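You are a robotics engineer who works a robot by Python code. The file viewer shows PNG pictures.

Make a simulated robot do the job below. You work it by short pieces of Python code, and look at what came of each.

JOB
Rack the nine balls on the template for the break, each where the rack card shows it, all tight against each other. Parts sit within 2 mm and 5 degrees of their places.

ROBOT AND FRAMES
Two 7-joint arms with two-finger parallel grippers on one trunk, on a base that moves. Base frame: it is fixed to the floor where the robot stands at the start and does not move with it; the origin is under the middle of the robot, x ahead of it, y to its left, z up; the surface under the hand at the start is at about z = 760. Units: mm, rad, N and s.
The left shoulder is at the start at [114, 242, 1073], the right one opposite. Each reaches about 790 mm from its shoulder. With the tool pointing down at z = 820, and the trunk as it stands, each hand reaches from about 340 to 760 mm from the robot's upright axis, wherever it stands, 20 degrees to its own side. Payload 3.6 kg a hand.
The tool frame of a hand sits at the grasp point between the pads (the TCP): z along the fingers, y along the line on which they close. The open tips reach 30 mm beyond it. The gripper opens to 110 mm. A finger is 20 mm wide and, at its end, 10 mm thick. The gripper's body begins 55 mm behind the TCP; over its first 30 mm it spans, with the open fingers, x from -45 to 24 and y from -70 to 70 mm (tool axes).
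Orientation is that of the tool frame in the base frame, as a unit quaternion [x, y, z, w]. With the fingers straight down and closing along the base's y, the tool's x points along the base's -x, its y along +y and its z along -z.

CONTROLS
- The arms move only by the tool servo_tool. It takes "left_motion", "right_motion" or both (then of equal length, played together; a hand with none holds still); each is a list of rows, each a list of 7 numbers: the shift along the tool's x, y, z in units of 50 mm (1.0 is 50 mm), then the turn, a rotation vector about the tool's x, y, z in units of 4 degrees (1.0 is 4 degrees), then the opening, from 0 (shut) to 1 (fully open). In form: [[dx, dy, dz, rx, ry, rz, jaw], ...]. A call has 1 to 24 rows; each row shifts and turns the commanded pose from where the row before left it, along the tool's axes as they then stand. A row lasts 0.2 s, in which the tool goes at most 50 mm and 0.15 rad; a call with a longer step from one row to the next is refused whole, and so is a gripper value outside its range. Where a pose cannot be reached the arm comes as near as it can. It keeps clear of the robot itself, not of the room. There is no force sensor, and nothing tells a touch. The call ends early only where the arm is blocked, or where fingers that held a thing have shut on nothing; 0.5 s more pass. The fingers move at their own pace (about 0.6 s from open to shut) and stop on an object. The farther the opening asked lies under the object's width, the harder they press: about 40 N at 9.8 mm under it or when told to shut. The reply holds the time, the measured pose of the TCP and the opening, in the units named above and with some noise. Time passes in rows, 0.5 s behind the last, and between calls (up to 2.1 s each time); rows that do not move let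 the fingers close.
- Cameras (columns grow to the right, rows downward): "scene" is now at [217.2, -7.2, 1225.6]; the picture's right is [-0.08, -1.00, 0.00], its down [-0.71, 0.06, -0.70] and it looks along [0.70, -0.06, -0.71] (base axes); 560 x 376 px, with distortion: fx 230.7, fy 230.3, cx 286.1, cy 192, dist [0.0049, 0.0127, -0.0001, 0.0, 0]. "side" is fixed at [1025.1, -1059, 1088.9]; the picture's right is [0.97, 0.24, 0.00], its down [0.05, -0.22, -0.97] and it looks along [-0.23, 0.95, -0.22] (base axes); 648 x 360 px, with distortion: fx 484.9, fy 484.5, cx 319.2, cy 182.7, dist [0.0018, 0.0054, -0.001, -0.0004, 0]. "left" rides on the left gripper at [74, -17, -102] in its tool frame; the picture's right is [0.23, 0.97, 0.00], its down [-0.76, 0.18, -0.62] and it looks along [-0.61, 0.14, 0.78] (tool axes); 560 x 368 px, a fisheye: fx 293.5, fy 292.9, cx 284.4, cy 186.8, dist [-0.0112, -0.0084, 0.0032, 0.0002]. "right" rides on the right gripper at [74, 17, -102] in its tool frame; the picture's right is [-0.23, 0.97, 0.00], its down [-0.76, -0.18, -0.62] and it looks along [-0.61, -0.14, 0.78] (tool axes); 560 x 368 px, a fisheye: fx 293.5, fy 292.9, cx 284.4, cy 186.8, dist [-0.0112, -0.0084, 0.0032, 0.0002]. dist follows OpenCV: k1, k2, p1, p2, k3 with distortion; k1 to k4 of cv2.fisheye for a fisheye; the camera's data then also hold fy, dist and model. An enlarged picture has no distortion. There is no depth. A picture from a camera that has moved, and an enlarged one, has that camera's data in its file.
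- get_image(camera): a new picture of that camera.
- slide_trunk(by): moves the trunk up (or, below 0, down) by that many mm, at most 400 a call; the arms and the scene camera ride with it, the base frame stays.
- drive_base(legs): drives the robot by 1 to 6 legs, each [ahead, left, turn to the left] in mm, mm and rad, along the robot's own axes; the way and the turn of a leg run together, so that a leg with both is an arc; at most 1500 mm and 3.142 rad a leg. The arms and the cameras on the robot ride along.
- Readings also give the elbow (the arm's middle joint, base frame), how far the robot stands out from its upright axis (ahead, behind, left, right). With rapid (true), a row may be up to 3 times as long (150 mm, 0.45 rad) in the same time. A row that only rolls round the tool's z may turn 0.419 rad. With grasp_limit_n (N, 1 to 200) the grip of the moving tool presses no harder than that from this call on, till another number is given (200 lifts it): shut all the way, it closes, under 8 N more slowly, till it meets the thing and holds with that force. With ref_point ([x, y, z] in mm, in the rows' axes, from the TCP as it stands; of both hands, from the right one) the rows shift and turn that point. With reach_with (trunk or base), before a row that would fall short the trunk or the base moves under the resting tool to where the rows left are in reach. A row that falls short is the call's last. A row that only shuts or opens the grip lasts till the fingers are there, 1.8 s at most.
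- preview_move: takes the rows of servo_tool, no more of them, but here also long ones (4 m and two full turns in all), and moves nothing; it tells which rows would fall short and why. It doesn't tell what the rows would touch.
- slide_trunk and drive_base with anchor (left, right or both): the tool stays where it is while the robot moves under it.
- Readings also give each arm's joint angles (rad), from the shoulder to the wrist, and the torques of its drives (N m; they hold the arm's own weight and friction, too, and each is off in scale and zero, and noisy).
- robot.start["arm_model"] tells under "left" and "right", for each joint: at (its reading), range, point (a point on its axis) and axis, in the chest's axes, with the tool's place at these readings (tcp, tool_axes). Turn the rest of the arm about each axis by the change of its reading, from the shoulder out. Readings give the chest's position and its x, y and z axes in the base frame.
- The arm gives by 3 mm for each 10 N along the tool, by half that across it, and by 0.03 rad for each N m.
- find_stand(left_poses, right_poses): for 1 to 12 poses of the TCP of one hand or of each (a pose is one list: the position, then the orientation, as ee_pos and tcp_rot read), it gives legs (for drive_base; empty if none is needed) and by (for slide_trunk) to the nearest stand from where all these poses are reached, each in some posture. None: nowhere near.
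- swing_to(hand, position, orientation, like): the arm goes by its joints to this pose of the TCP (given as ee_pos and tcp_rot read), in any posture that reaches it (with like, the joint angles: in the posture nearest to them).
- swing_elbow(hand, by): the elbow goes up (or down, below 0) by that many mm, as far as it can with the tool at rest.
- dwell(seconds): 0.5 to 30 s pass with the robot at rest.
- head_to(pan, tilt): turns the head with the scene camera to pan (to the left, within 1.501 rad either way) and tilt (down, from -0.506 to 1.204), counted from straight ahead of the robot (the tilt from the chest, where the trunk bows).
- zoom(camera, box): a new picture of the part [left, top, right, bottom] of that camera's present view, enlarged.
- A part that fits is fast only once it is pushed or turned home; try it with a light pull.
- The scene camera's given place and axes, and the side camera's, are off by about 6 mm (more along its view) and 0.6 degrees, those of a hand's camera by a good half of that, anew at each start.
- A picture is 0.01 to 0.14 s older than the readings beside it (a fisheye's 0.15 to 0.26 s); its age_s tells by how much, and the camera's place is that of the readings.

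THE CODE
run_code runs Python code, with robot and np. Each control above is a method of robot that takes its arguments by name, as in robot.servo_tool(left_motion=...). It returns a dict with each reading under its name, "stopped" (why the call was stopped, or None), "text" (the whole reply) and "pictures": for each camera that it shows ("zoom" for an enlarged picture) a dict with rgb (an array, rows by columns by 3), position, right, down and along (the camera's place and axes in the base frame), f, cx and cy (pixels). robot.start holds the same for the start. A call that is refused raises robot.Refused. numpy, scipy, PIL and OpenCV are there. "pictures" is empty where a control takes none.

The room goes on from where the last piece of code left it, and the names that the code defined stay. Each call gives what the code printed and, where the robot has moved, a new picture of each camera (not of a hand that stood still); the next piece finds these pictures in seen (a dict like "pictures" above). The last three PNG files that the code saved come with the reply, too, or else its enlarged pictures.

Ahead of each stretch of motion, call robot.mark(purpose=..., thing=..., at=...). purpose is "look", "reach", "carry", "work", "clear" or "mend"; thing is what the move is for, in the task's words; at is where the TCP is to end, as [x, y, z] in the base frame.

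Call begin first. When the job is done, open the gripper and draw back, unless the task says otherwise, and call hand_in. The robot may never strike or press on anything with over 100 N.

Request:
begin()

```text
The code runs in /workdir/runs/start0.
t: 0.0
left_ee_pos: [467.8, 188.6, 1089.5]
left_tcp_rot: [-0.001, 1.0, 0.0, 0.0]
left_gripper_width: 109.9
left_joint angles: [2.47, 0.735, -1.705, 1.829, 2.848, -2.154, 1.855]
left_joint torques: [11.44, -1.96, 6.05, -2.95, 0.08, 0.01, -0.17]
left_elbow: [319.4, 428.5, 1218.2]
right_ee_pos: [402.3, -197.9, 1065.4]
right_tcp_rot: [0.0, 1.0, -0.001, 0.0]
right_gripper_width: 110.2
right_joint angles: [2.283, 0.869, -1.431, 2.126, -1.887, 2.279, -2.628]
right_joint torques: [11.47, -1.22, 6.0, -3.05, -0.2, -0.18, -0.07]
right_elbow: [313.7, -460.1, 1173.4]
trunk travel left (down, up): [-191.0, 572.0]
robot x, y, heading: [0.3, -1.5, -0.002]
stands out: [523.0, 274.0, 497.0, 527.0]
chest position: [94.4, -0.3, 1077.8]
chest axes: [[0.9648, 0.0, -0.2628], [0.0, 1.0, 0.0], [0.2628, 0.0, 0.9648]]
head pan, tilt: [-0.084, 0.791]
at 0 s; pictures: scene, right, left, side
```

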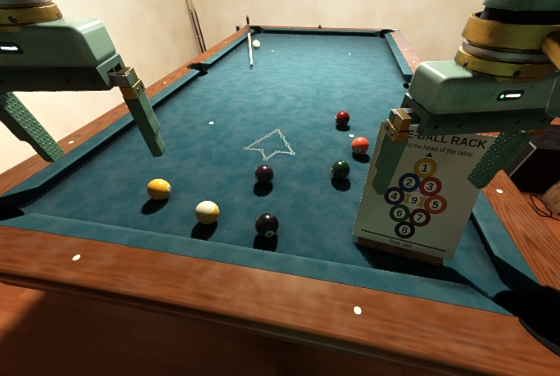

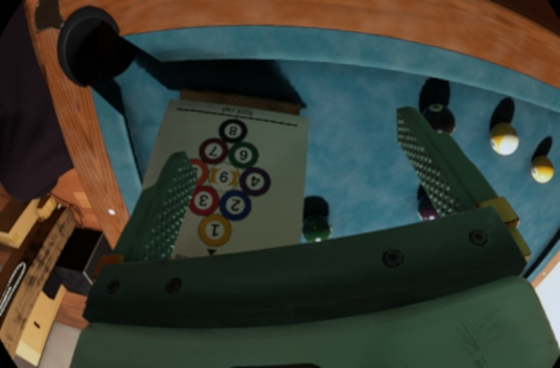

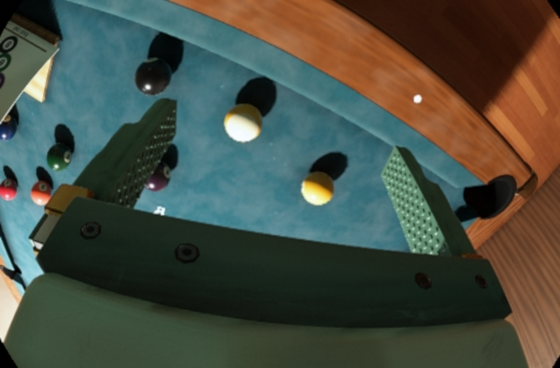

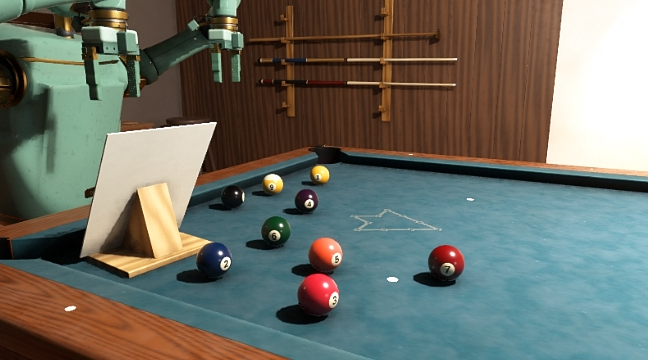

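```python
import cv2, json
from PIL import Image
print(robot.start.keys())
for k,v in robot.start['pictures'].items():
    print(k,{a:b for a,b in v.items() if a!='rgb'})
print(robot.start['arm_model'])
r=robot.zoom(camera='scene',box=[350,120,500,260]); Image.fromarray(r['pictures']['zoom']['rgb']).save('a.png')
print({a:b for a,b in r['pictures']['zoom'].items() if a!='rgb'}, r['pictures']['zoom']['rgb'].shape)
r=robot.zoom(camera='scene',box=[230,115,320,175]); Image.fromarray(r['pictures']['zoom']['rgb']).save('b.png')
r=robot.zoom(camera='side',box=[340,190,450,250]); Image.fromarray(r['pictures']['zoom']['rgb']).save('c.png')
```

```text
dict_keys(['stopped', 'text', 't', 'left_ee_pos', 'left_tcp_rot', 'left_gripper_width', 'left_joint angles', 'left_joint torques', 'left_elbow', 'right_ee_pos', 'right_tcp_rot', 'right_gripper_width', 'right_joint angles', 'right_joint torques', 'right_elbow', 'trunk travel left (down, up)', 'robot x, y, heading', 'stands out', 'chest position', 'chest axes', 'head pan, tilt', 'pictures', 'arm_model'])
scene {'position': array([ 217.2,   -7.2, 1225.6]), 'right': array([-0.0841, -0.9965,  0.    ]), 'down': array([-0.7083,  0.0597, -0.7034]), 'along': array([ 0.7009, -0.0592, -0.7108]), 'f': 230.7, 'cx': 286.1, 'cy': 192.0, 'fy': 230.3, 'dist': array([ 0.0049,  0.0127, -0.0001,  0.    ,  0.    ]), 'model': 'radial', 'age_s': 0.045}
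right {'position': array([ 327.5, -182.7, 1167.4]), 'right': array([ 0.2268,  0.974 , -0.0012]), 'down': array([ 0.7624, -0.1768,  0.6225]), 'along': array([ 0.6061, -0.142 , -0.7826]), 'f': 293.5, 'cx': 284.4, 'cy': 186.8, 'fy': 292.9, 'dist': array([-0.0112, -0.0084,  0.0032,  0.0002]), 'model': 'fisheye', 'age_s': 0.239}
left {'position': array([ 393.9,  170.6, 1190.1]), 'right': array([-2.296e-01,  9.733e-01,  8.000e-04]), 'down': array([0.7625, 0.1793, 0.6215]), 'along': array([ 0.6049,  0.1433, -0.7833]), 'f': 293.5, 'cx': 284.4, 'cy': 186.8, 'fy': 292.9, 'dist': array([-0.0112, -0.0084,  0.0032,  0.0002]), 'model': 'fisheye', 'age_s': 0.218}
side {'position': array([ 1025.1, -1059. ,  1088.9]), 'right': array([0.9719, 0.2355, 0.    ]), 'down': array([ 0.0524, -0.2161, -0.975 ]), 'along': array([-0.2296,  0.9476, -0.2223]), 'f': 484.9, 'cx': 319.2, 'cy': 182.7, 'fy': 484.5, 'dist': array([ 0.0018,  0.0054, -0.001 , -0.0004,  0.    ]), 'model': 'radial', 'age_s': 0.032}
{'left': {'at': [2.47034, 0.73513, -1.70588, 1.82911, 2.84873, -2.15461, 1.85598], 'range': [[-1.15192, 2.96706], [-0.40143, 2.56563], [-2.56563, 2.56563], [0.03491, 2.51327], [-2.86234, 2.86234], [-2.86234, 2.86234], [-3.00197, 3.00197]], 'point': [[19.3, 173.7, 0.1], [19.3, 241.7, 0.1], [62.4, 304.5, 54.5], [178.2, 429.5, 194.2], [230.4, 361.7, 239.1], [305.6, 189.0, 292.7], [320.0, 188.9, 239.7]], 'axis': [[0.0, -1.0, 0.0], [-0.7834, 0.0, 0.6215], [-0.461, -0.6706, -0.5811], [0.7201, 0.0999, -0.6866], [-0.3836, 0.8819, -0.274], [-0.9334, 0.2431, 0.2638], [-0.2631, 0.0004, 0.9648]], 'slides': [False, False, False, False, False, False, False], 'tcp': [355.6, 188.9, 109.4], 'tool_axes': [[-0.9648, -0.0009, -0.2631], [-0.0008, 1.0, -0.0006], [0.2631, -0.0004, -0.9648]]}, 'right': {'at': [2.28341, 0.86865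, -1.43047, 2.12511, -1.88635, 2.27992, -2.62847], 'range': [[-1.15192, 2.96706], [-0.40143, 2.56563], [-2.56563, 2.56563], [0.03491, 2.51327], [-2.86234, 2.86234], [-2.86234, 2.86234], [-3.00197, 3.00197]], 'point': [[19.3, -173.7, 0.1], [19.3, -241.7, 0.1], [65.0, -313.2, 39.7], [185.7, -461.2, 149.5], [219.1, -383.2, 195.7], [248.7, -198.0, 252.1], [263.2, -198.0, 199.0]], 'axis': [[0.0, -1.0, 0.0], [0.6543, 0.0, -0.7563], [0.4885, -0.7634, 0.4226], [-0.7286, -0.0903, 0.679], [0.1511, 0.9457, 0.2879], [-0.2786, 0.7544, -0.5944], [0.2629, -0.0001, -0.9648]], 'slides': [False, False, False, False, False, False, False], 'tcp': [298.6, -198.0, 68.8], 'tool_axes': [[-0.9648, 0.0, -0.2629], [0.0, 1.0, -0.0001], [0.2629, -0.0001, -0.9648]]}}
{'position': array([ 217.2,   -7.2, 1225.6]), 'right': array([-0.0841, -0.9965,  0.    ]), 'down': array([-0.7083,  0.0597, -0.7034]), 'along': array([ 0.7009, -0.0592, -0.7108]), 'f': 618.5, 'cx': -88.7, 'cy': 193.0, 'age_s': 0.045} (375, 560, 3)
at 0 s; pictures: a.png, b.png, c.png
```

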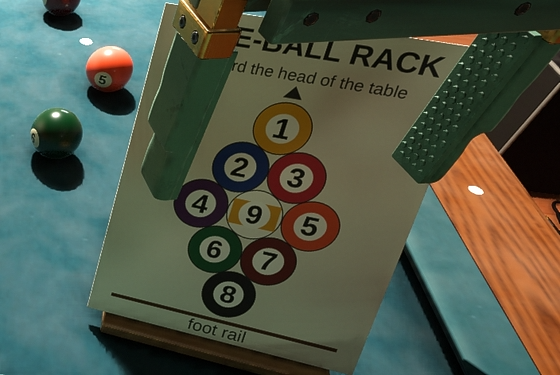

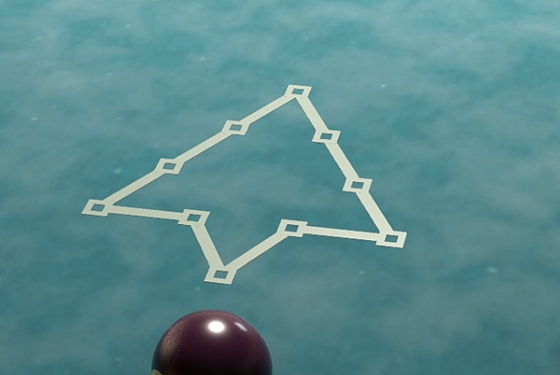

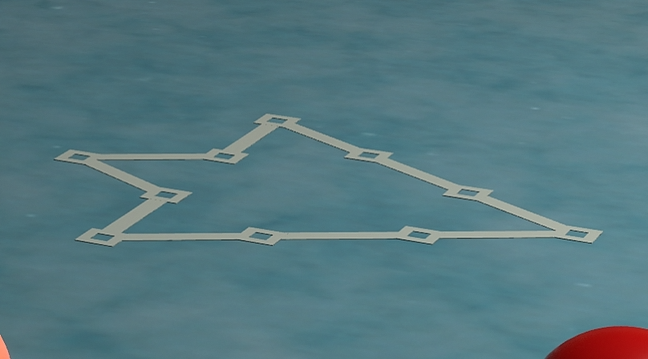

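```python
from scipy.spatial.transform import Rotation as Rot
from scipy.optimize import least_squares
from scipy import ndimage as ndi
np.set_printoptions(precision=2,suppress=True,linewidth=150)
def camR(p):
    R=np.stack([p['right'],p['down'],p['along']],1).astype(float)
    u,s,vt=np.linalg.svd(R); return u@vt
def rays_cam(p,uv):
    uv=np.asarray(uv,float).reshape(-1,1,2)
    K=np.array([[p['f'],0,p['cx']],[0,p.get('fy',p['f']),p['cy']],[0,0,1.]])
    m=p.get('model')
    if m=='fisheye': n=cv2.fisheye.undistortPoints(uv,K,np.array(p['dist'],float))
    elif m=='radial': n=cv2.undistortPoints(uv,K,np.array(p['dist'],float))
    else: n=cv2.undistortPoints(uv,K,None)
    n=n.reshape(-1,2); d=np.c_[n,np.ones(len(n))]
    return d/np.linalg.norm(d,axis=1,keepdims=True)
def proj_cam(p,X):
    X=np.asarray(X,float).reshape(-1,1,3)
    K=np.array([[p['f'],0,p['cx']],[0,p.get('fy',p['f']),p['cy']],[0,0,1.]])
    m=p.get('model'); z=np.zeros(3)
    if m=='fisheye': uv,_=cv2.fisheye.projectPoints(X,z,z,K,np.array(p['dist'],float))
    elif m=='radial': uv,_=cv2.projectPoints(X,z,z,K,np.array(p['dist'],float))
    else: uv,_=cv2.projectPoints(X,z,z,K,None)
    return uv.reshape(-1,2)
def proj(p,X): return proj_cam(p,(np.asarray(X,float).reshape(-1,3)-p['position'])@camR(p))
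def onplane(p,uv,z):
    d=rays_cam(p,uv)@camR(p).T; o=np.array(p['position'],float)
    return o+d*((z-o[2])/d[:,2:3])
P0=robot.start['pictures']
side_uv={1:(319,175),9:(272,184),8:(233,197),4:(306,201),6:(275,231),2:(213,260),5:(325,255),3:(318,295),7:(446,263)}
scene_uv={1:(158,189),9:(207,212),8:(266,225),4:(263,174),6:(340,169),5:(360,146),7:(342,118)}
B0={}
for k in side_uv:
    a=onplane(P0['side'],side_uv[k],788.6)[0]; B0[k]=a
    print(k,a, onplane(P0['scene'],scene_uv[k],788.6)[0] if k in scene_uv else None)
zs=robot.zoom(camera='scene',box=[230,115,320,175])['pictures']['zoom']
names=['h1','h2','h3','h4','h5','hL','h6','h7','hR','h8']
huv=[(298,91),(235,128),(326,136),(168,166),(357,185),(96,207),(194,217),(292,228),(391,239),(221,274)]
H0=onplane(zs,huv,760)
zd=robot.zoom(camera='side',box=[340,190,450,250])['pictures']['zoom']
huv2=[(578,233),(468,193),(419,234),(369,156),(260,236),(277,120),(226,156),(166,195),(102,237),(77,156)]
H1=onplane(zd,huv2,760)
for n,a,b in zip(names,H0,H1): print(n,a,b)
for c in ['scene','side','left']:
    Image.fromarray(P0[c]['rgb']).resize((P0[c]['rgb'].shape[1]*2,P0[c]['rgb'].shape[0]*2),Image.BICUBIC).save(c+'.png')
```

```text
1 [689.95 321.62 788.6 ] [688.41 299.11 788.6 ]
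9 [592.51 174.58 788.6 ] [595.53 155.51 788.6 ]
8 [545.85  16.4  788.6 ] [543.9   12.29 788.6 ]
4 [730.69  22.12 788.6 ] [726.72  16.74 788.6 ]
6 [ 730.99 -208.94  788.6 ] [ 730.19 -210.4   788.6 ]
2 [ 680.22 -374.5   788.6 ] None
5 [ 853.56 -309.53  788.6 ] [ 841.79 -305.95  788.6 ]
3 [ 877.89 -458.41  788.6 ] None
7 [1051.18 -297.94  788.6 ] [1035.11 -295.05  788.6 ]
h1 [1019.2   -43.05  760.  ] [1039.57  -33.1   760.  ]
h2 [979.59  -2.7  760.  ] [998.65   6.71 760.  ]
h3 [966.12 -56.67 760.  ] [983.25 -47.94 760.  ]
h4 [941.72  37.35 760.  ] [958.43  47.14 760.  ]
h5 [913.01 -70.59 760.  ] [927.17 -63.89 760.  ]
hL [903.58  77.49 760.  ] [917.51  90.44 760.  ]
h6 [889.26  22.69 760.  ] [903.11  33.73 760.  ]
h7 [874.25 -31.14 760.  ] [887.06 -22.93 760.  ]
hR [859.46 -84.53 760.  ] [871.5  -78.57 760.  ]
h8 [835.82   8.83 760.  ] [845.46  19.76 760.  ]
at 0 s; pictures: scene.png, side.png, left.png
```

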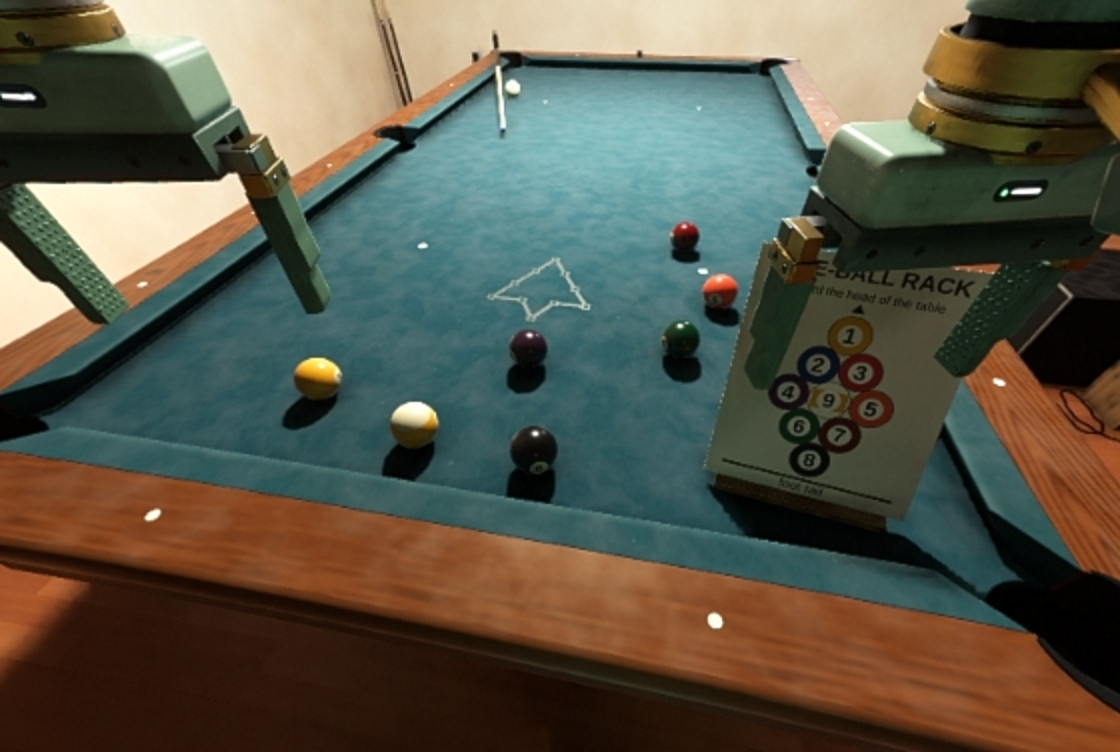

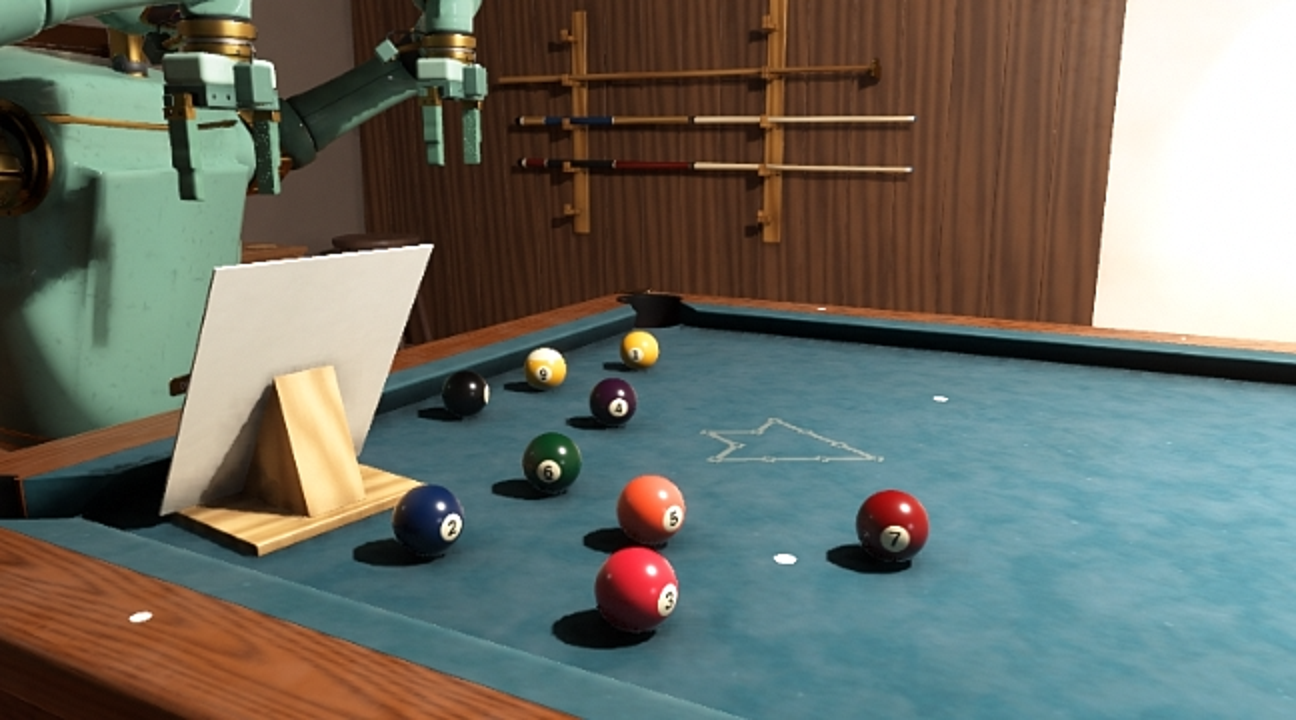

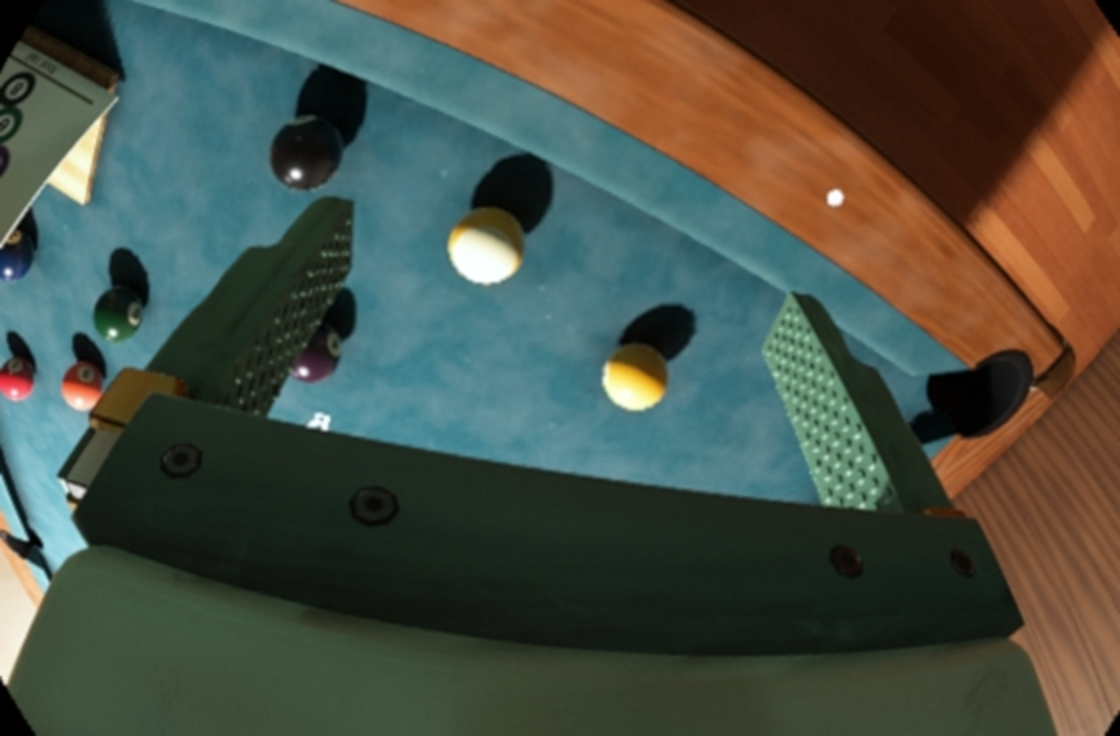

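```python
RB=28.575
SZ={'scene':(560,376),'side':(648,360),'left':(560,368),'right':(560,368)}
def zoom_at(cam,uv,w):
    W,H=SZ[cam]; h=w*H/W
    l=min(max(uv[0]-w/2,0),W-w); t=min(max(uv[1]-h/2,0),H-h)
    r=robot.zoom(camera=cam,box=[float(l),float(t),float(l+w),float(t+h)])
    p=r['pictures']['zoom']; p['cam']=cam; p['read']={k:v for k,v in r.items() if k not in('pictures','text')}
    return p
def basis(d):
    a=np.cross(d,[0,1.,0]); a/=np.linalg.norm(a); return a,np.cross(d,a)
def fit_ball(p,d,ang,span=0.3,n=180,iters=3,mask=None,thr=0.8):
    img=ndi.gaussian_filter(p['rgb'].astype(float),(1,1,0))
    rng=np.random.default_rng(0)
    for it in range(iters):
        a,b=basis(d); th=np.linspace(0,2*np.pi,n,endpoint=False)
        m=121; rr=ang*(1+np.linspace(-span,span,m))
        D=np.cos(rr)[None,:,None]*d+np.sin(rr)[None,:,None]*(np.cos(th)[:,None,None]*a+np.sin(th)[:,None,None]*b)
        uv=proj_cam(p,D.reshape(-1,3)).reshape(n,m,2)
        prof=np.stack([ndi.map_coordinates(img[...,c],[uv[...,1],uv[...,0]],order=3,mode='nearest') for c in range(3)],-1)
        g=np.linalg.norm(np.gradient(prof,axis=1),axis=2)
        j=g[:,1:-1].argmax(1)+1
        e=uv[np.arange(n),j]; E=D[np.arange(n),j]
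        ok=(e[:,0]>2)&(e[:,1]>2)&(e[:,0]<img.shape[1]-3)&(e[:,1]<img.shape[0]-3)&(j>1)&(j<m-2)
        if mask is not None: ok&=mask(e)
        E=E[ok]; e=e[ok]; best=None
        for _ in range(400):
            s=E[rng.choice(len(E),3,replace=False)]
            try: w=np.linalg.solve(s,np.ones(3))
            except: continue
            nw=np.linalg.norm(w)
            if nw<=1: continue
            an=np.arccos(1/nw)
            if abs(an/ang-1)>span: continue
            res=(np.arccos(np.clip(E@w/nw,-1,1))-an)*p['f']
            inl=abs(res)<thr*1.5
            if best is None or inl.sum()>best.sum(): best=inl
        for _ in range(3):
            w=np.linalg.lstsq(E[best],np.ones(best.sum()),rcond=None)[0]; nw=np.linalg.norm(w)
            d=w/nw; ang=np.arccos(1/nw)
            res=(np.arccos(np.clip(E@d,-1,1))-ang)*p['f']; best=abs(res)<thr*1.5
        span=max(span/2.5,4/(ang*p['f']))
    return dict(d=d,ang=ang,n=int(best.sum()),rms=float(res[best].std()),pts=e[best],dist=RB/np.sin(ang))
def draw_fit(p,fs):
    im=p['rgb'].copy()
    for f in fs:
        for q in f['pts']: cv2.circle(im,(int(round(q[0])),int(round(q[1]))),1,(255,0,255),-1)
    return im
def tile(ims,cols,scale=1):
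    h=max(i.shape[0] for i in ims); w=max(i.shape[1] for i in ims); rows=-(-len(ims)//cols)
    T=np.zeros((h*rows,w*cols,3),np.uint8)
    for k,i in enumerate(ims): T[k//cols*h:k//cols*h+i.shape[0],k%cols*w:k%cols*w+i.shape[1]]=i
    return Image.fromarray(cv2.resize(T,None,fx=scale,fy=scale,interpolation=cv2.INTER_AREA))
left_uv={1:(317,188),9:(243,123),8:(153,76),6:(59,157),3:(8,189),5:(41,192),4:(158,176)}
right_uv={1:(541,168),9:(504,139),8:(438,120)}
obs0={}; ims=[]
for cam,uvs in [('scene',scene_uv),('side',side_uv),('left',left_uv),('right',right_uv)]:
    for k,uv in uvs.items():
        p=zoom_at(cam,uv,SZ[cam][0]/6)
        d=rays_cam(P0[cam],uv)[0]; ang=np.arcsin(RB/np.linalg.norm(B0[k]-P0[cam]['position']))
        f=fit_ball(p,d,ang); obs0[(cam,k)]=(f,p)
        print(cam,k,f['n'],round(f['rms'],2),round(f['dist'],1),p['position']+camR(p)@f['d']*f['dist'])
        ims.append(draw_fit(p,[f]))
tile(ims,5,0.5).save('a.png')
print(p['read'])
```

```text
scene 1 160 0.18 727.6 [698.96 304.   777.82]
scene 9 160 0.4 612.8 [602.8  158.59 779.07]
scene 8 157 0.3 562.8 [554.64  10.9  775.56]
scene 4 144 0.5 688.2 [738.52  14.5  776.88]
scene 6 157 0.52 719.1 [ 739.77 -215.04  777.44]
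scene 5 178 0.37 838.9 [ 857.9  -312.97  778.57]
scene 7 159 0.39 1001.8 [1060.02 -304.82  773.13]
side 1 167 0.28 1432.9 [695.74 303.58 791.89]
side 9 169 0.24 1320.4 [600.09 155.41 791.98]
side 8 135 0.63 1213.1 [545.61  14.33 789.42]
side 4 159 0.39 1151.8 [733.59  14.71 790.92]
side 6 165 0.39 941.3 [ 734.54 -214.79  790.61]
side 2 153 0.38 818.9 [ 683.39 -377.36  790.26]
side 5 166 0.24 819.3 [ 855.03 -314.92  791.2 ]
side 3 149 0.23 682.5 [ 878.79 -462.5   791.18]
side 7 176 0.39 812.1 [1050.9  -303.89  791.18]
left 1 163 0.38 513.4 [691.   301.26 792.34]
left 9 156 0.23 445.4 [594.76 155.57 792.86]
left 8 156 0.41 460.0 [545.37   5.79 788.23]
left 6 145 0.33 653.6 [ 733.15 -218.78  789.42]
left 3 149 0.22 889.2 [ 875.72 -461.82  791.82]
left 5 158 0.41 780.8 [ 853.91 -317.27  789.99]
left 4 105 0.41 540.9 [727.41  12.58 794.71]
right 1 168 0.24 716.9 [697.7  302.11 790.68]
right 9 164 0.23 576.3 [600.92 156.98 790.67]
right 8 95 0.56 467.6 [545.09   4.98 798.46]
{'stopped': None, '3.97 times; it has an f, cx and cy of its own': ''}
at 0 s; pictures: a.png
```

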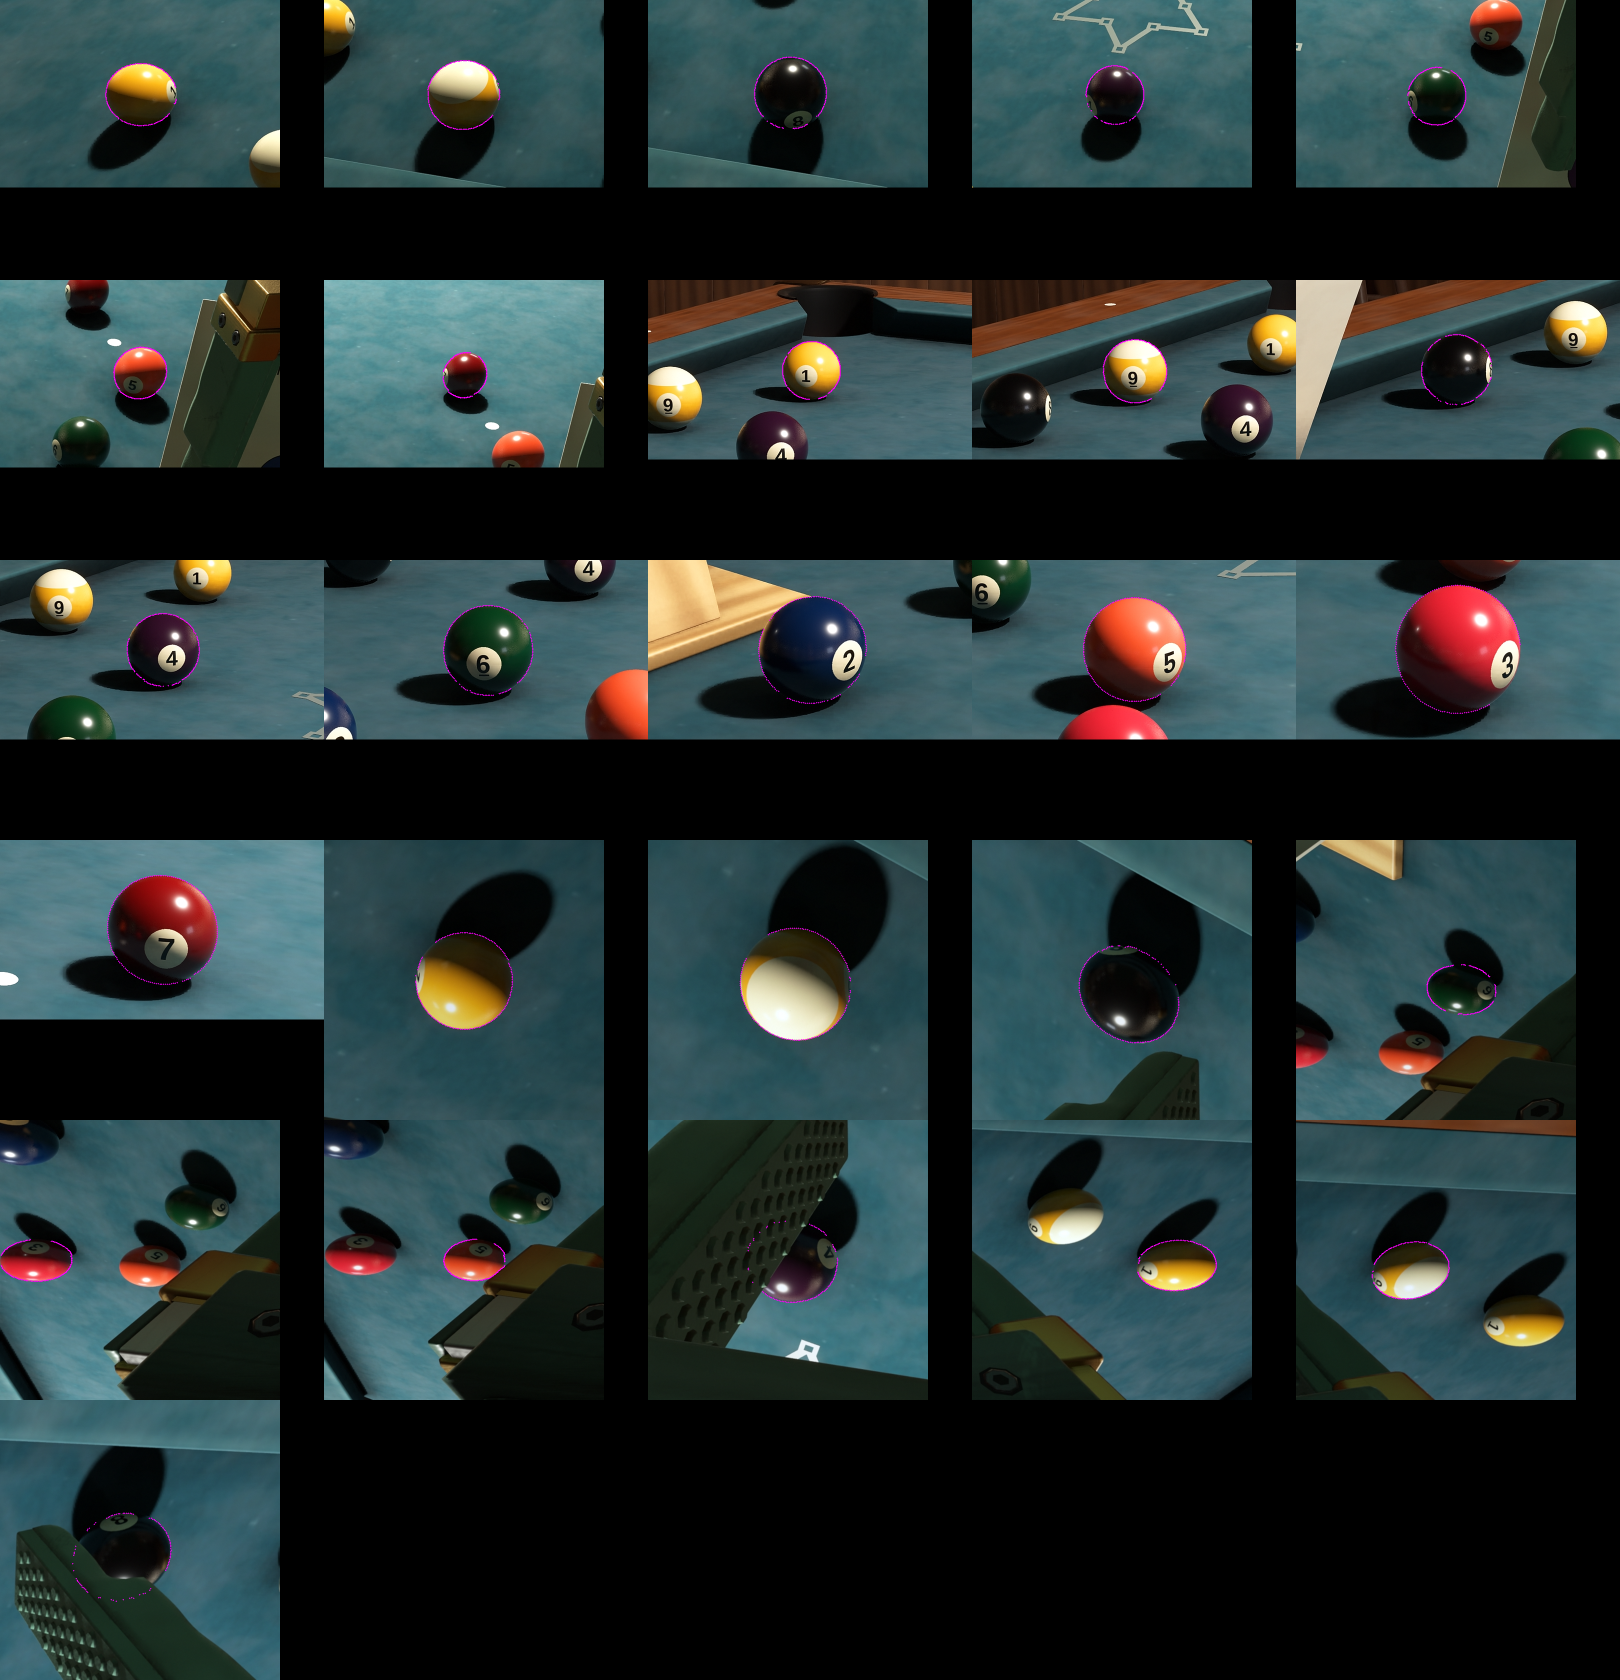

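```python
def find_holes(p,guess_uv,rad):
    """centroid of the dark window in each light pad"""
    img=p['rgb'][...,0].astype(float); out=[]
    S=4
    for u,v in guess_uv:
        r=int(rad); u0=int(round(u))-r; v0=int(round(v))-r
        if u0<0 or v0<0 or u0+2*r>=img.shape[1] or v0+2*r>=img.shape[0]: out.append(None); continue
        sub=cv2.resize(img[v0:v0+2*r+1,u0:u0+2*r+1],None,fx=S,fy=S,interpolation=cv2.INTER_CUBIC)
        t=(np.percentile(sub,97)+np.percentile(sub,20))/2
        lab,n=ndi.label(sub<t); best=None
        for i in range(1,n+1):
            m=lab==i
            if m[0].any() or m[-1].any() or m[:,0].any() or m[:,-1].any() or m.sum()<8*S*S: continue
            cy,cx=ndi.center_of_mass(m); c=np.array([u0+(cx+.5)/S-.5,v0+(cy+.5)/S-.5]); dd=np.hypot(*(c-[u,v]))
            if best is None or dd<best[0]: best=(dd,c,m.sum()/S/S)
        out.append(None if best is None else best[1:])
    return out
zs=zoom_at('scene',(270,145),70); zd=zoom_at('side',(396,220),100)
hs=find_holes(zs,proj(zs,H0),25); hd=find_holes(zd,proj(zd,H1),25)
print(hs);print(hd)
zl=zoom_at('left',(160,210),60)
Image.fromarray(zl['rgb']).save('b.png')
# top view
def topview(p,c,size,z,res=0.25,pos=None,R=None):
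    n=int(size/res); g=(np.arange(n)-n/2)*res
    X=np.stack([c[0]-g[:,None]+0*g[None,:],c[1]-g[None,:]+0*g[:,None],np.full((n,n),z)],-1).reshape(-1,3)
    pos=p['position'] if pos is None else pos; R=camR(p) if R is None else R
    Xc=(X-pos)@R
    uv=(Xc[:,:2]/Xc[:,2:]*p['f']+[p['cx'],p['cy']]) if 'model' not in p else proj_cam(p,Xc)
    uv=uv.reshape(n,n,2).astype(np.float32)
    return cv2.remap(p['rgb'],uv[...,0],uv[...,1],cv2.INTER_CUBIC)
Image.fromarray(topview(zs,(925,-10),240,760)).save('a.png')
print({a:b for a,b in zl.items() if a!='rgb'})
```

```text
[(array([342.5 ,  64.01]), np.float64(97.3125)), (array([262.75, 110.25]), np.float64(108.6875)), (array([379.06, 121.42]), np.float64(109.0625)), (array([177.37, 159.76]), np.float64(118.375)), (array([418.93, 184.02]), np.float64(125.625)), (array([ 85.7 , 212.94]), np.float64(132.75)), (array([208.97, 225.98]), np.float64(135.375)), (array([334.58, 239.16]), np.float64(139.875)), (array([462.63, 252.66]), np.float64(141.875)), (array([243.58, 298.63]), np.float64(154.1875))]
[(array([594.2 , 238.57]), np.float64(144.5625)), (array([475.15, 193.52]), np.float64(121.875)), (array([421.46, 239.79]), np.float64(142.25)), (array([366.32, 152.34]), np.float64(108.75)), (array([248.19, 240.94]), np.float64(144.1875)), (array([266.15, 114.53]), np.float64(99.25)), (array([207.85, 153.42]), np.float64(111.5625)), (array([144.38, 195.81]), np.float64(125.5)), (array([ 74.85, 242.16]), np.float64(143.3125)), (array([ 49.27, 154.41]), np.float64(107.1875))]
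{'position': array([ 393.9,  170.6, 1190.1]), 'right': array([-0.23,  0.97,  0.  ]), 'down': array([0.76, 0.18, 0.62]), 'along': array([ 0.6 ,  0.14, -0.78]), 'f': 2089.1, 'cx': 1243.1, 'cy': 95.3, 'age_s': 0.218, 'cam': 'left', 'read': {'stopped': None, '7.12 times; it has an f, cx and cy of its own': ''}}
at 0 s; pictures: b.png, a.png
```

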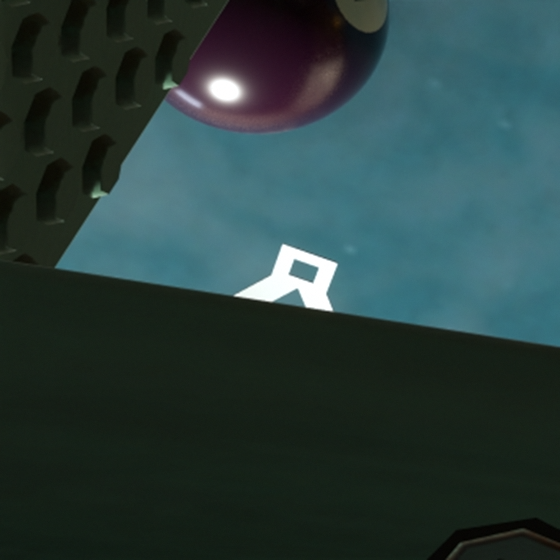

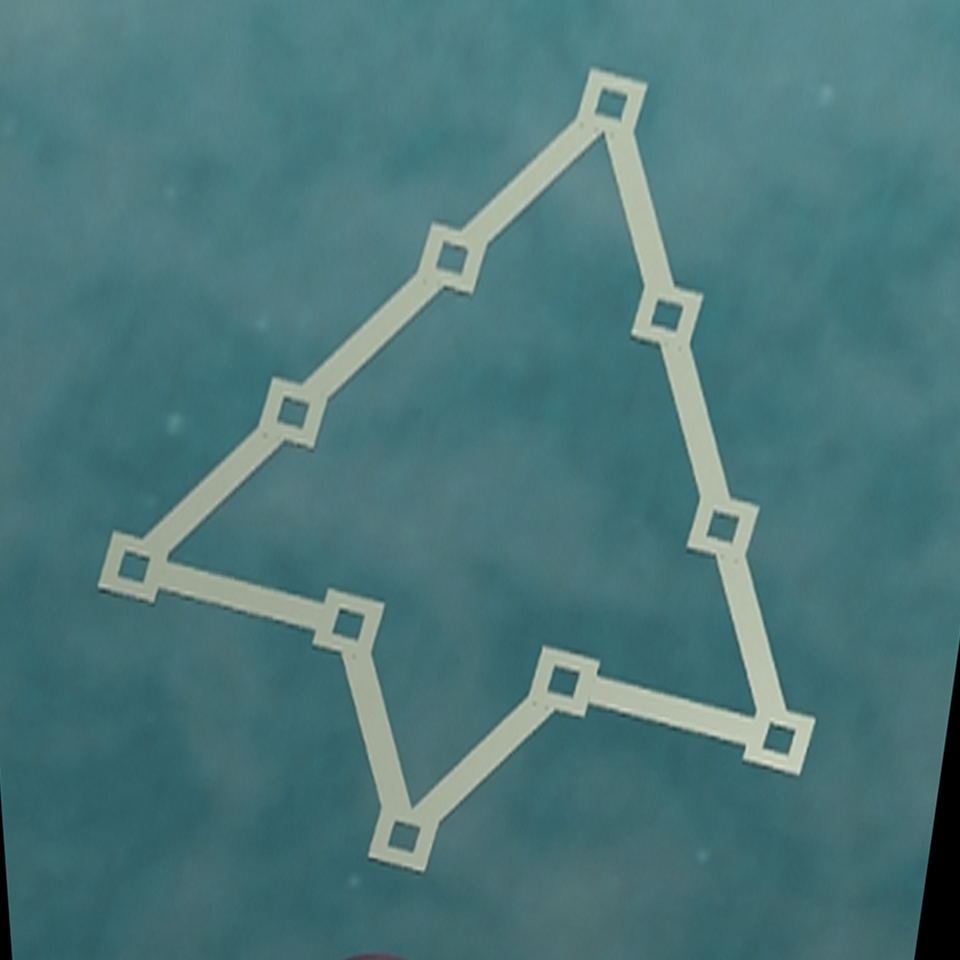

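```python
s3=np.sqrt(3)/2
LAT={'h1':(2*s3,0),'h2':(s3,.5),'h3':(s3,-.5),'h4':(0,1),'h5':(0,-1),'hL':(-s3,1.5),'h6':(-s3,.5),'h7':(-s3,-.5),'hR':(-s3,-1.5),'h8':(-2*s3,0),'h9':(0,0)}
def hole_xy(T,n):
    c,s=np.cos(T[2]),np.sin(T[2]); a,b=LAT[n]
    return np.array([T[0]+T[3]*(c*a-s*b),T[1]+T[3]*(s*a+c*b)])
hl=find_holes(zl,[(303,270)],35)
hobs=[('scene',n,rays_cam(zs,h[0])[0]) for n,h in zip(names,hs)]+[('side',n,rays_cam(zd,h[0])[0]) for n,h in zip(names,hd)]+[('left','h8',rays_cam(zl,hl[0][0])[0])]
cams=['scene','side','left','right']; ks=list(range(1,10))
bad={('left',4),('right',8)}
def unpack(x):
    C={c:(P0[c]['position']+x[6*i:6*i+3],Rot.from_rotvec(x[6*i+3:6*i+6]).as_matrix()@camR(P0[c])) for i,c in enumerate(cams)}
    B={k:x[24+2*i:26+2*i] for i,k in enumerate(ks)}
    return C,B,x[42:46],x[46],x[47]
def res(x,v=False):
    C,B,T,zt,rb=unpack(x); r=[]
    for i,c in enumerate(cams):
        s=1 if i<2 else .55
        r+=list(x[6*i:6*i+3]/(5*s))+list(x[6*i+3:6*i+6]/(0.008*s))
    for (c,k),(f,p) in obs0.items():
        if (c,k) in bad: continue
        X=(np.r_[B[k],zt+rb]-C[c][0])@C[c][1]; D=np.linalg.norm(X)
        e=(X/D-f['d'])*p['f']; ea=(np.arcsin(rb/D)-f['ang'])*p['f']
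        r+=list(e/0.3)+[ea/0.3]
        if v: print(c,k,e,round(ea,2))
    for c,n,d in hobs:
        X=(np.r_[hole_xy(T,n),zt+0.3]-C[c][0])@C[c][1]; e=(X/np.linalg.norm(X)-d)*2000
        r+=list(e/0.4)
        if v: print(c,n,e)
    r.append((rb-RB)/0.5)
    return np.array(r)
x0=np.r_[np.zeros(24),np.concatenate([B0[k][:2] for k in ks]),940,-15,-0.27,57.15,760,RB]
sol=least_squares(res,x0,loss='soft_l1',x_scale='jac'); res(sol.x,True)
C0,BP,T0,ZT,rb=unpack(sol.x)
print(sol.x[:24].reshape(4,6)*[1,1,1,57.3,57.3,57.3]); print(BP,T0,np.degrees(T0[2]),ZT,rb)
print(np.sqrt(np.diag(np.linalg.inv(sol.jac.T@sol.jac)))[42:])
for n in LAT: print(n,hole_xy(T0,n))
```

```text
scene 1 [0.17 0.14 0.09] -0.03
scene 9 [-0.16  0.03 -0.06] 0.04
scene 8 [0.17 0.03 0.01] 0.82
scene 4 [-0.06 -0.27 -0.03] 0.21
scene 6 [-0.06 -0.08  0.01] 0.29
scene 5 [0.01 0.27 0.05] 0.06
scene 7 [0.09 0.12 0.02] 0.32
side 1 [0.08 0.11 0.  ] 0.03
side 9 [0.07 0.13 0.01] -0.09
side 8 [-0.02 -0.38  0.01] 0.33
side 4 [-0.11  0.04 -0.  ] 0.09
side 6 [-0.09  0.01 -0.01] 0.02
side 2 [ 0.  0. -0.] -0.02
side 5 [ 0.05  0.14 -0.02] -0.19
side 3 [ 0.02  0.01 -0.  ] -0.38
side 7 [ 0.04 -0.08  0.  ] -0.11
left 1 [ 0.07  0.   -0.01] -0.11
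left 9 [-0.06 -0.04 -0.02] -0.24
left 8 [0.08 0.06 0.07] 0.7
left 6 [-0.05  0.17 -0.02] 0.21
left 3 [-0.03 -0.07 -0.05] 0.01
left 5 [ 0.11 -0.06  0.12] 0.14
right 1 [ 0.05 -0.01 -0.06] -0.02
right 9 [-0.04  0.    0.04] -0.01
scene h1 [-0.02 -0.07 -0.02]
scene h2 [ 0.05 -0.05 -0.01]
scene h3 [-0.05 -0.08 -0.02]
scene h4 [ 0.05 -0.    0.01]
scene h5 [-0.05 -0.04 -0.01]
scene hL [0.04 0.05 0.02]
scene h6 [-0.03 -0.03 -0.01]
scene h7 [-0.05 -0.01 -0.  ]
scene hR [-0.07 -0.04 -0.  ]
scene h8 [-0.01  0.02  0.  ]
side h1 [ 0.03  0.02 -0.01]
side h2 [ 0.04  0.01 -0.01]
side h3 [-0.08 -0.01  0.02]
side h4 [-0.01 -0.02  0.  ]
side h5 [-0.03  0.01  0.  ]
side hL [ 0.06 -0.07 -0.  ]
side h6 [ 0.04 -0.07  0.  ]
side h7 [-0.05 -0.06  0.01]
side hR [-0.11 -0.02  0.01]
side h8 [ 0.01 -0.06  0.  ]
left h8 [-0.14 -0.04 -0.06]
[[-7.93 -4.63  5.65  0.31 -0.66  0.08]
 [-0.79  1.64  1.67 -0.15  0.08 -0.01]
 [ 3.86  1.55 -1.6   0.01 -0.03 -0.14]
 [-0.75 -0.83 -0.23  0.02 -0.    0.16]]
{1: array([695.33, 302.16]), 2: array([ 682.63, -377.14]), 3: array([ 877.4 , -460.49]), 4: array([733.22,  12.93]), 5: array([ 853.84, -313.54]), 6: array([ 733.87, -215.16]), 7: array([1049.81, -303.17]), 8: array([547.43,   8.83]), 9: array([598.97, 156.66])} [942.5  -18.12  -0.27  57.11] -15.497912195469805 762.3927031797053 28.539769741378628
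[3.25 2.58 0.   0.25 2.87 0.12]
h1 [1037.81  -44.55]
h2 [997.79  -3.82]
h3 [982.53 -58.85]
h4 [957.76  36.91]
h5 [927.24 -73.15]
hL [917.73  77.64]
h6 [902.47  22.61]
h7 [887.21 -32.42]
hR [871.95 -87.45]
h8 [847.19   8.31]
h9 [942.5  -18.12]
at 0 s; pictures: none, as the robot has not moved
```

```python
def onplane2(c,uv,z):
    d=rays_cam(P0[c],uv)@C0[c][1].T; o=C0[c][0]; return o+d*((z-o[2])/d[:,2:3])
def tri(*obs):
    A=np.zeros((3,3)); b=np.zeros(3)
    for c,uv in obs:
        d=(rays_cam(P0[c],uv)@C0[c][1].T)[0]; M=np.eye(3)-np.outer(d,d); A+=M; b+=M@C0[c][0]
    return np.linalg.solve(A,b)
print('diamond',tri(('scene',(76.5,257.5)),('left',(417.5,99))))
print('rail outer',onplane2('scene',[(0,273),(200,312),(440,372)],803))
print('rail inner',onplane2('scene',[(30,214),(250,249),(490,296)],800))
print('card corner top-left',tri(('scene',(381.5,122)),('side',(216,122))))
print('card corner top-right',tri(('scene',(497,135)),('side',(107,134))))
print('card bottom-left',tri(('scene',(353,235)),('right',(308,117))))
print('card bottom-right',tri(('scene',(452,260)),('right',(171,100)),('side',(80,257))))
def toolR(yaw,tilt=0):
    # yaw (deg): heading of the tool's -x ; tilt (deg): fingers lean toward that heading
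    return (Rot.from_euler('z',yaw,degrees=True)*Rot.from_euler('y',180-tilt,degrees=True))
def pose(p,yaw,tilt=0): return [float(v) for v in list(p)+list(toolR(yaw,tilt).as_quat())]
zb=ZT+RB
for tilt in (0,20,30,45):
    for hand in ('left','right'):
        ps=[pose(np.r_[hole_xy(T0,n),zb+15],-15.5,tilt) for n in ('h1','h4','h5','h8')]
        r=robot.find_stand(**{hand+'_poses':ps}); print(tilt,hand,r if r is None else {k:v for k,v in r.items() if k!='pictures'})
Image.fromarray(robot.zoom(camera='side',box=[0,0,324,280])['pictures']['zoom']['rgb']).save('a.png')
```

```text
diamond [488.88 395.85 803.92]
rail outer [[ 470.06  517.53  803.  ]
 [ 359.94  127.7   803.  ]
 [ 249.35 -237.16  803.  ]]
rail inner [[ 623.9   571.88  800.  ]
 [ 478.83   45.63  800.  ]
 [ 346.49 -387.86  800.  ]]
card corner top-left [ 632.33 -241.75  999.3 ]
card corner top-right [ 553.09 -431.68 1000.27]
card bottom-left [ 509.   -190.82  778.87]
card bottom-right [ 431.51 -382.37  775.03]
0 left {'stopped': None, 'text': 'legs: None\nby: None', 'legs': None, 'by': None}
0 right {'stopped': None, 'text': 'legs: None\nby: None', 'legs': None, 'by': None}
20 left {'stopped': None, 'text': 'legs: [[225.0, 225.0, 0.0], [0.0, 0.0, -1.571]]\nby: 0.0', 'legs': [[225.0, 225.0, 0.0], [0.0, 0.0, -1.571]], 'by': 0.0}
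20 right {'stopped': None, 'text': 'legs: [[225.0, 300.0, 0.0], [0.0, 0.0, 0.524]]\nby: 0.0', 'legs': [[225.0, 300.0, 0.0], [0.0, 0.0, 0.524]], 'by': 0.0}
30 left {'stopped': None, 'text': 'legs: [[150.0, 75.0, 0.0], [0.0, 0.0, -1.047]]\nby: 0.0', 'legs': [[150.0, 75.0, 0.0], [0.0, 0.0, -1.047]], 'by': 0.0}
30 right {'stopped': None, 'text': 'legs: [[150.0, 0.0, 0.0], [0.0, 0.0, 1.047]]\nby: 0.0', 'legs': [[150.0, 0.0, 0.0], [0.0, 0.0, 1.047]], 'by': 0.0}
45 left {'stopped': None, 'text': 'legs: [[150.0, 75.0, 0.0], [0.0, 0.0, -1.047]]\nby: 0.0', 'legs': [[150.0, 75.0, 0.0], [0.0, 0.0, -1.047]], 'by': 0.0}
45 right {'stopped': None, 'text': 'legs: [[150.0, 0.0, 0.0], [0.0, 0.0, 1.047]]\nby: 0.0', 'legs': [[150.0, 0.0, 0.0], [0.0, 0.0, 1.047]], 'by': 0.0}
at 0 s; pictures: scene, side, a.png
```

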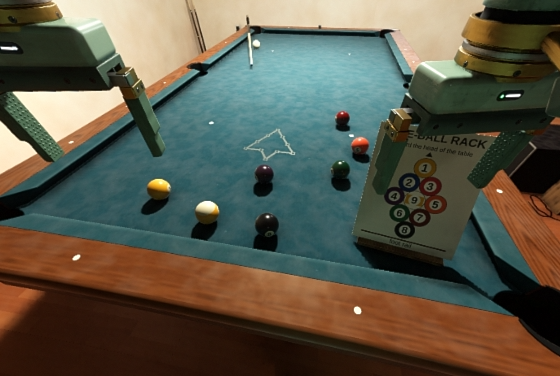

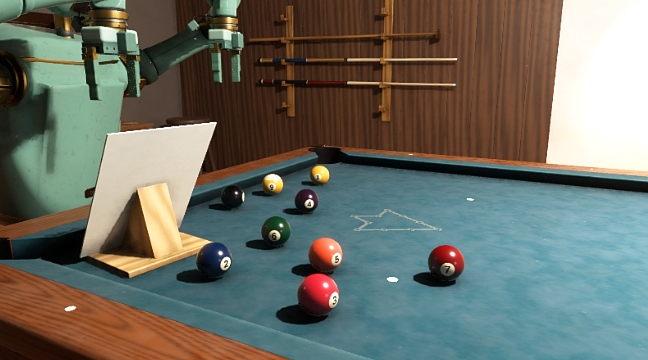

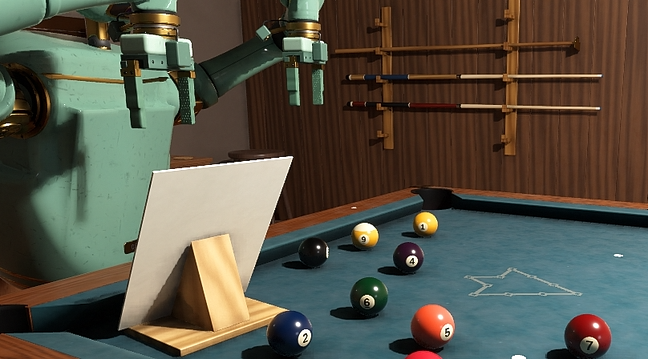

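```python
import time
TH=T0[2]; Rt=np.array([[np.cos(TH),-np.sin(TH)],[np.sin(TH),np.cos(TH)]])
def uv2xy(q): return Rt@np.asarray(q,float)
def xy2uv(q): return Rt.T@np.asarray(q,float)[:2]
THd=np.degrees(TH)
t=time.time()
for u in (700,800,850,900,930,960,990,1020):
  for hand in ('left','right'):
    r=robot.find_stand(**{hand+'_poses':[pose(np.r_[uv2xy((u,234)),810],THd,0)]})
    L=r['legs']; print(u,hand,L,r['by'], xy2uv(L[0]) if L else None)
print(time.time()-t)
Image.fromarray(robot.zoom(camera='side',box=[0,0,160,240])['pictures']['zoom']['rgb']).resize((1296,720)).save('a.png')
Image.fromarray(robot.zoom(camera='side',box=[60,0,260,110])['pictures']['zoom']['rgb']).resize((1296,720)).save('b.png')
Image.fromarray(robot.zoom(camera='scene',box=[0,0,200,170])['pictures']['zoom']['rgb']).resize((1120,750)).save('c.png')
```

```text
700 left [[75.0, 0.0, 0.0], [0.0, 0.0, -0.524]] 0.0 [72.27 20.04]
700 right [[75.0, 75.0, 0.0], [0.0, 0.0, 0.262]] -100.0 [52.23 92.31]
800 left [[75.0, 75.0, 0.0], [0.0, 0.0, -1.047]] -100.0 [52.23 92.31]
800 right [[150.0, 75.0, 0.0], [0.0, 0.0, 0.524]] 0.0 [124.51 112.35]
850 left [[150.0, 75.0, 0.0], [0.0, 0.0, -1.047]] 0.0 [124.51 112.35]
850 right [[150.0, 0.0, 0.0], [0.0, 0.0, 1.047]] 0.0 [144.55  40.08]
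900 left [[225.0, 225.0, 0.0], [0.0, 0.0, -1.571]] 0.0 [156.7  276.94]
900 right [[225.0, 225.0, 0.0], [0.0, 0.0, 1.047]] 0.0 [156.7  276.94]
930 left [[225.0, 225.0, 0.0], [0.0, 0.0, -1.571]] 0.0 [156.7  276.94]
930 right [[225.0, 225.0, 0.0], [0.0, 0.0, 1.047]] 0.0 [156.7  276.94]
960 left [[225.0, 225.0, 0.0], [0.0, 0.0, -1.571]] 0.0 [156.7  276.94]
960 right [[225.0, 225.0, 0.0], [0.0, 0.0, 1.047]] 0.0 [156.7  276.94]
990 left None None None
990 right None None None
1020 left None None None
1020 right None None None
5.132750988006592
at 0 s; pictures: scene, side, a.png, b.png, c.png
```

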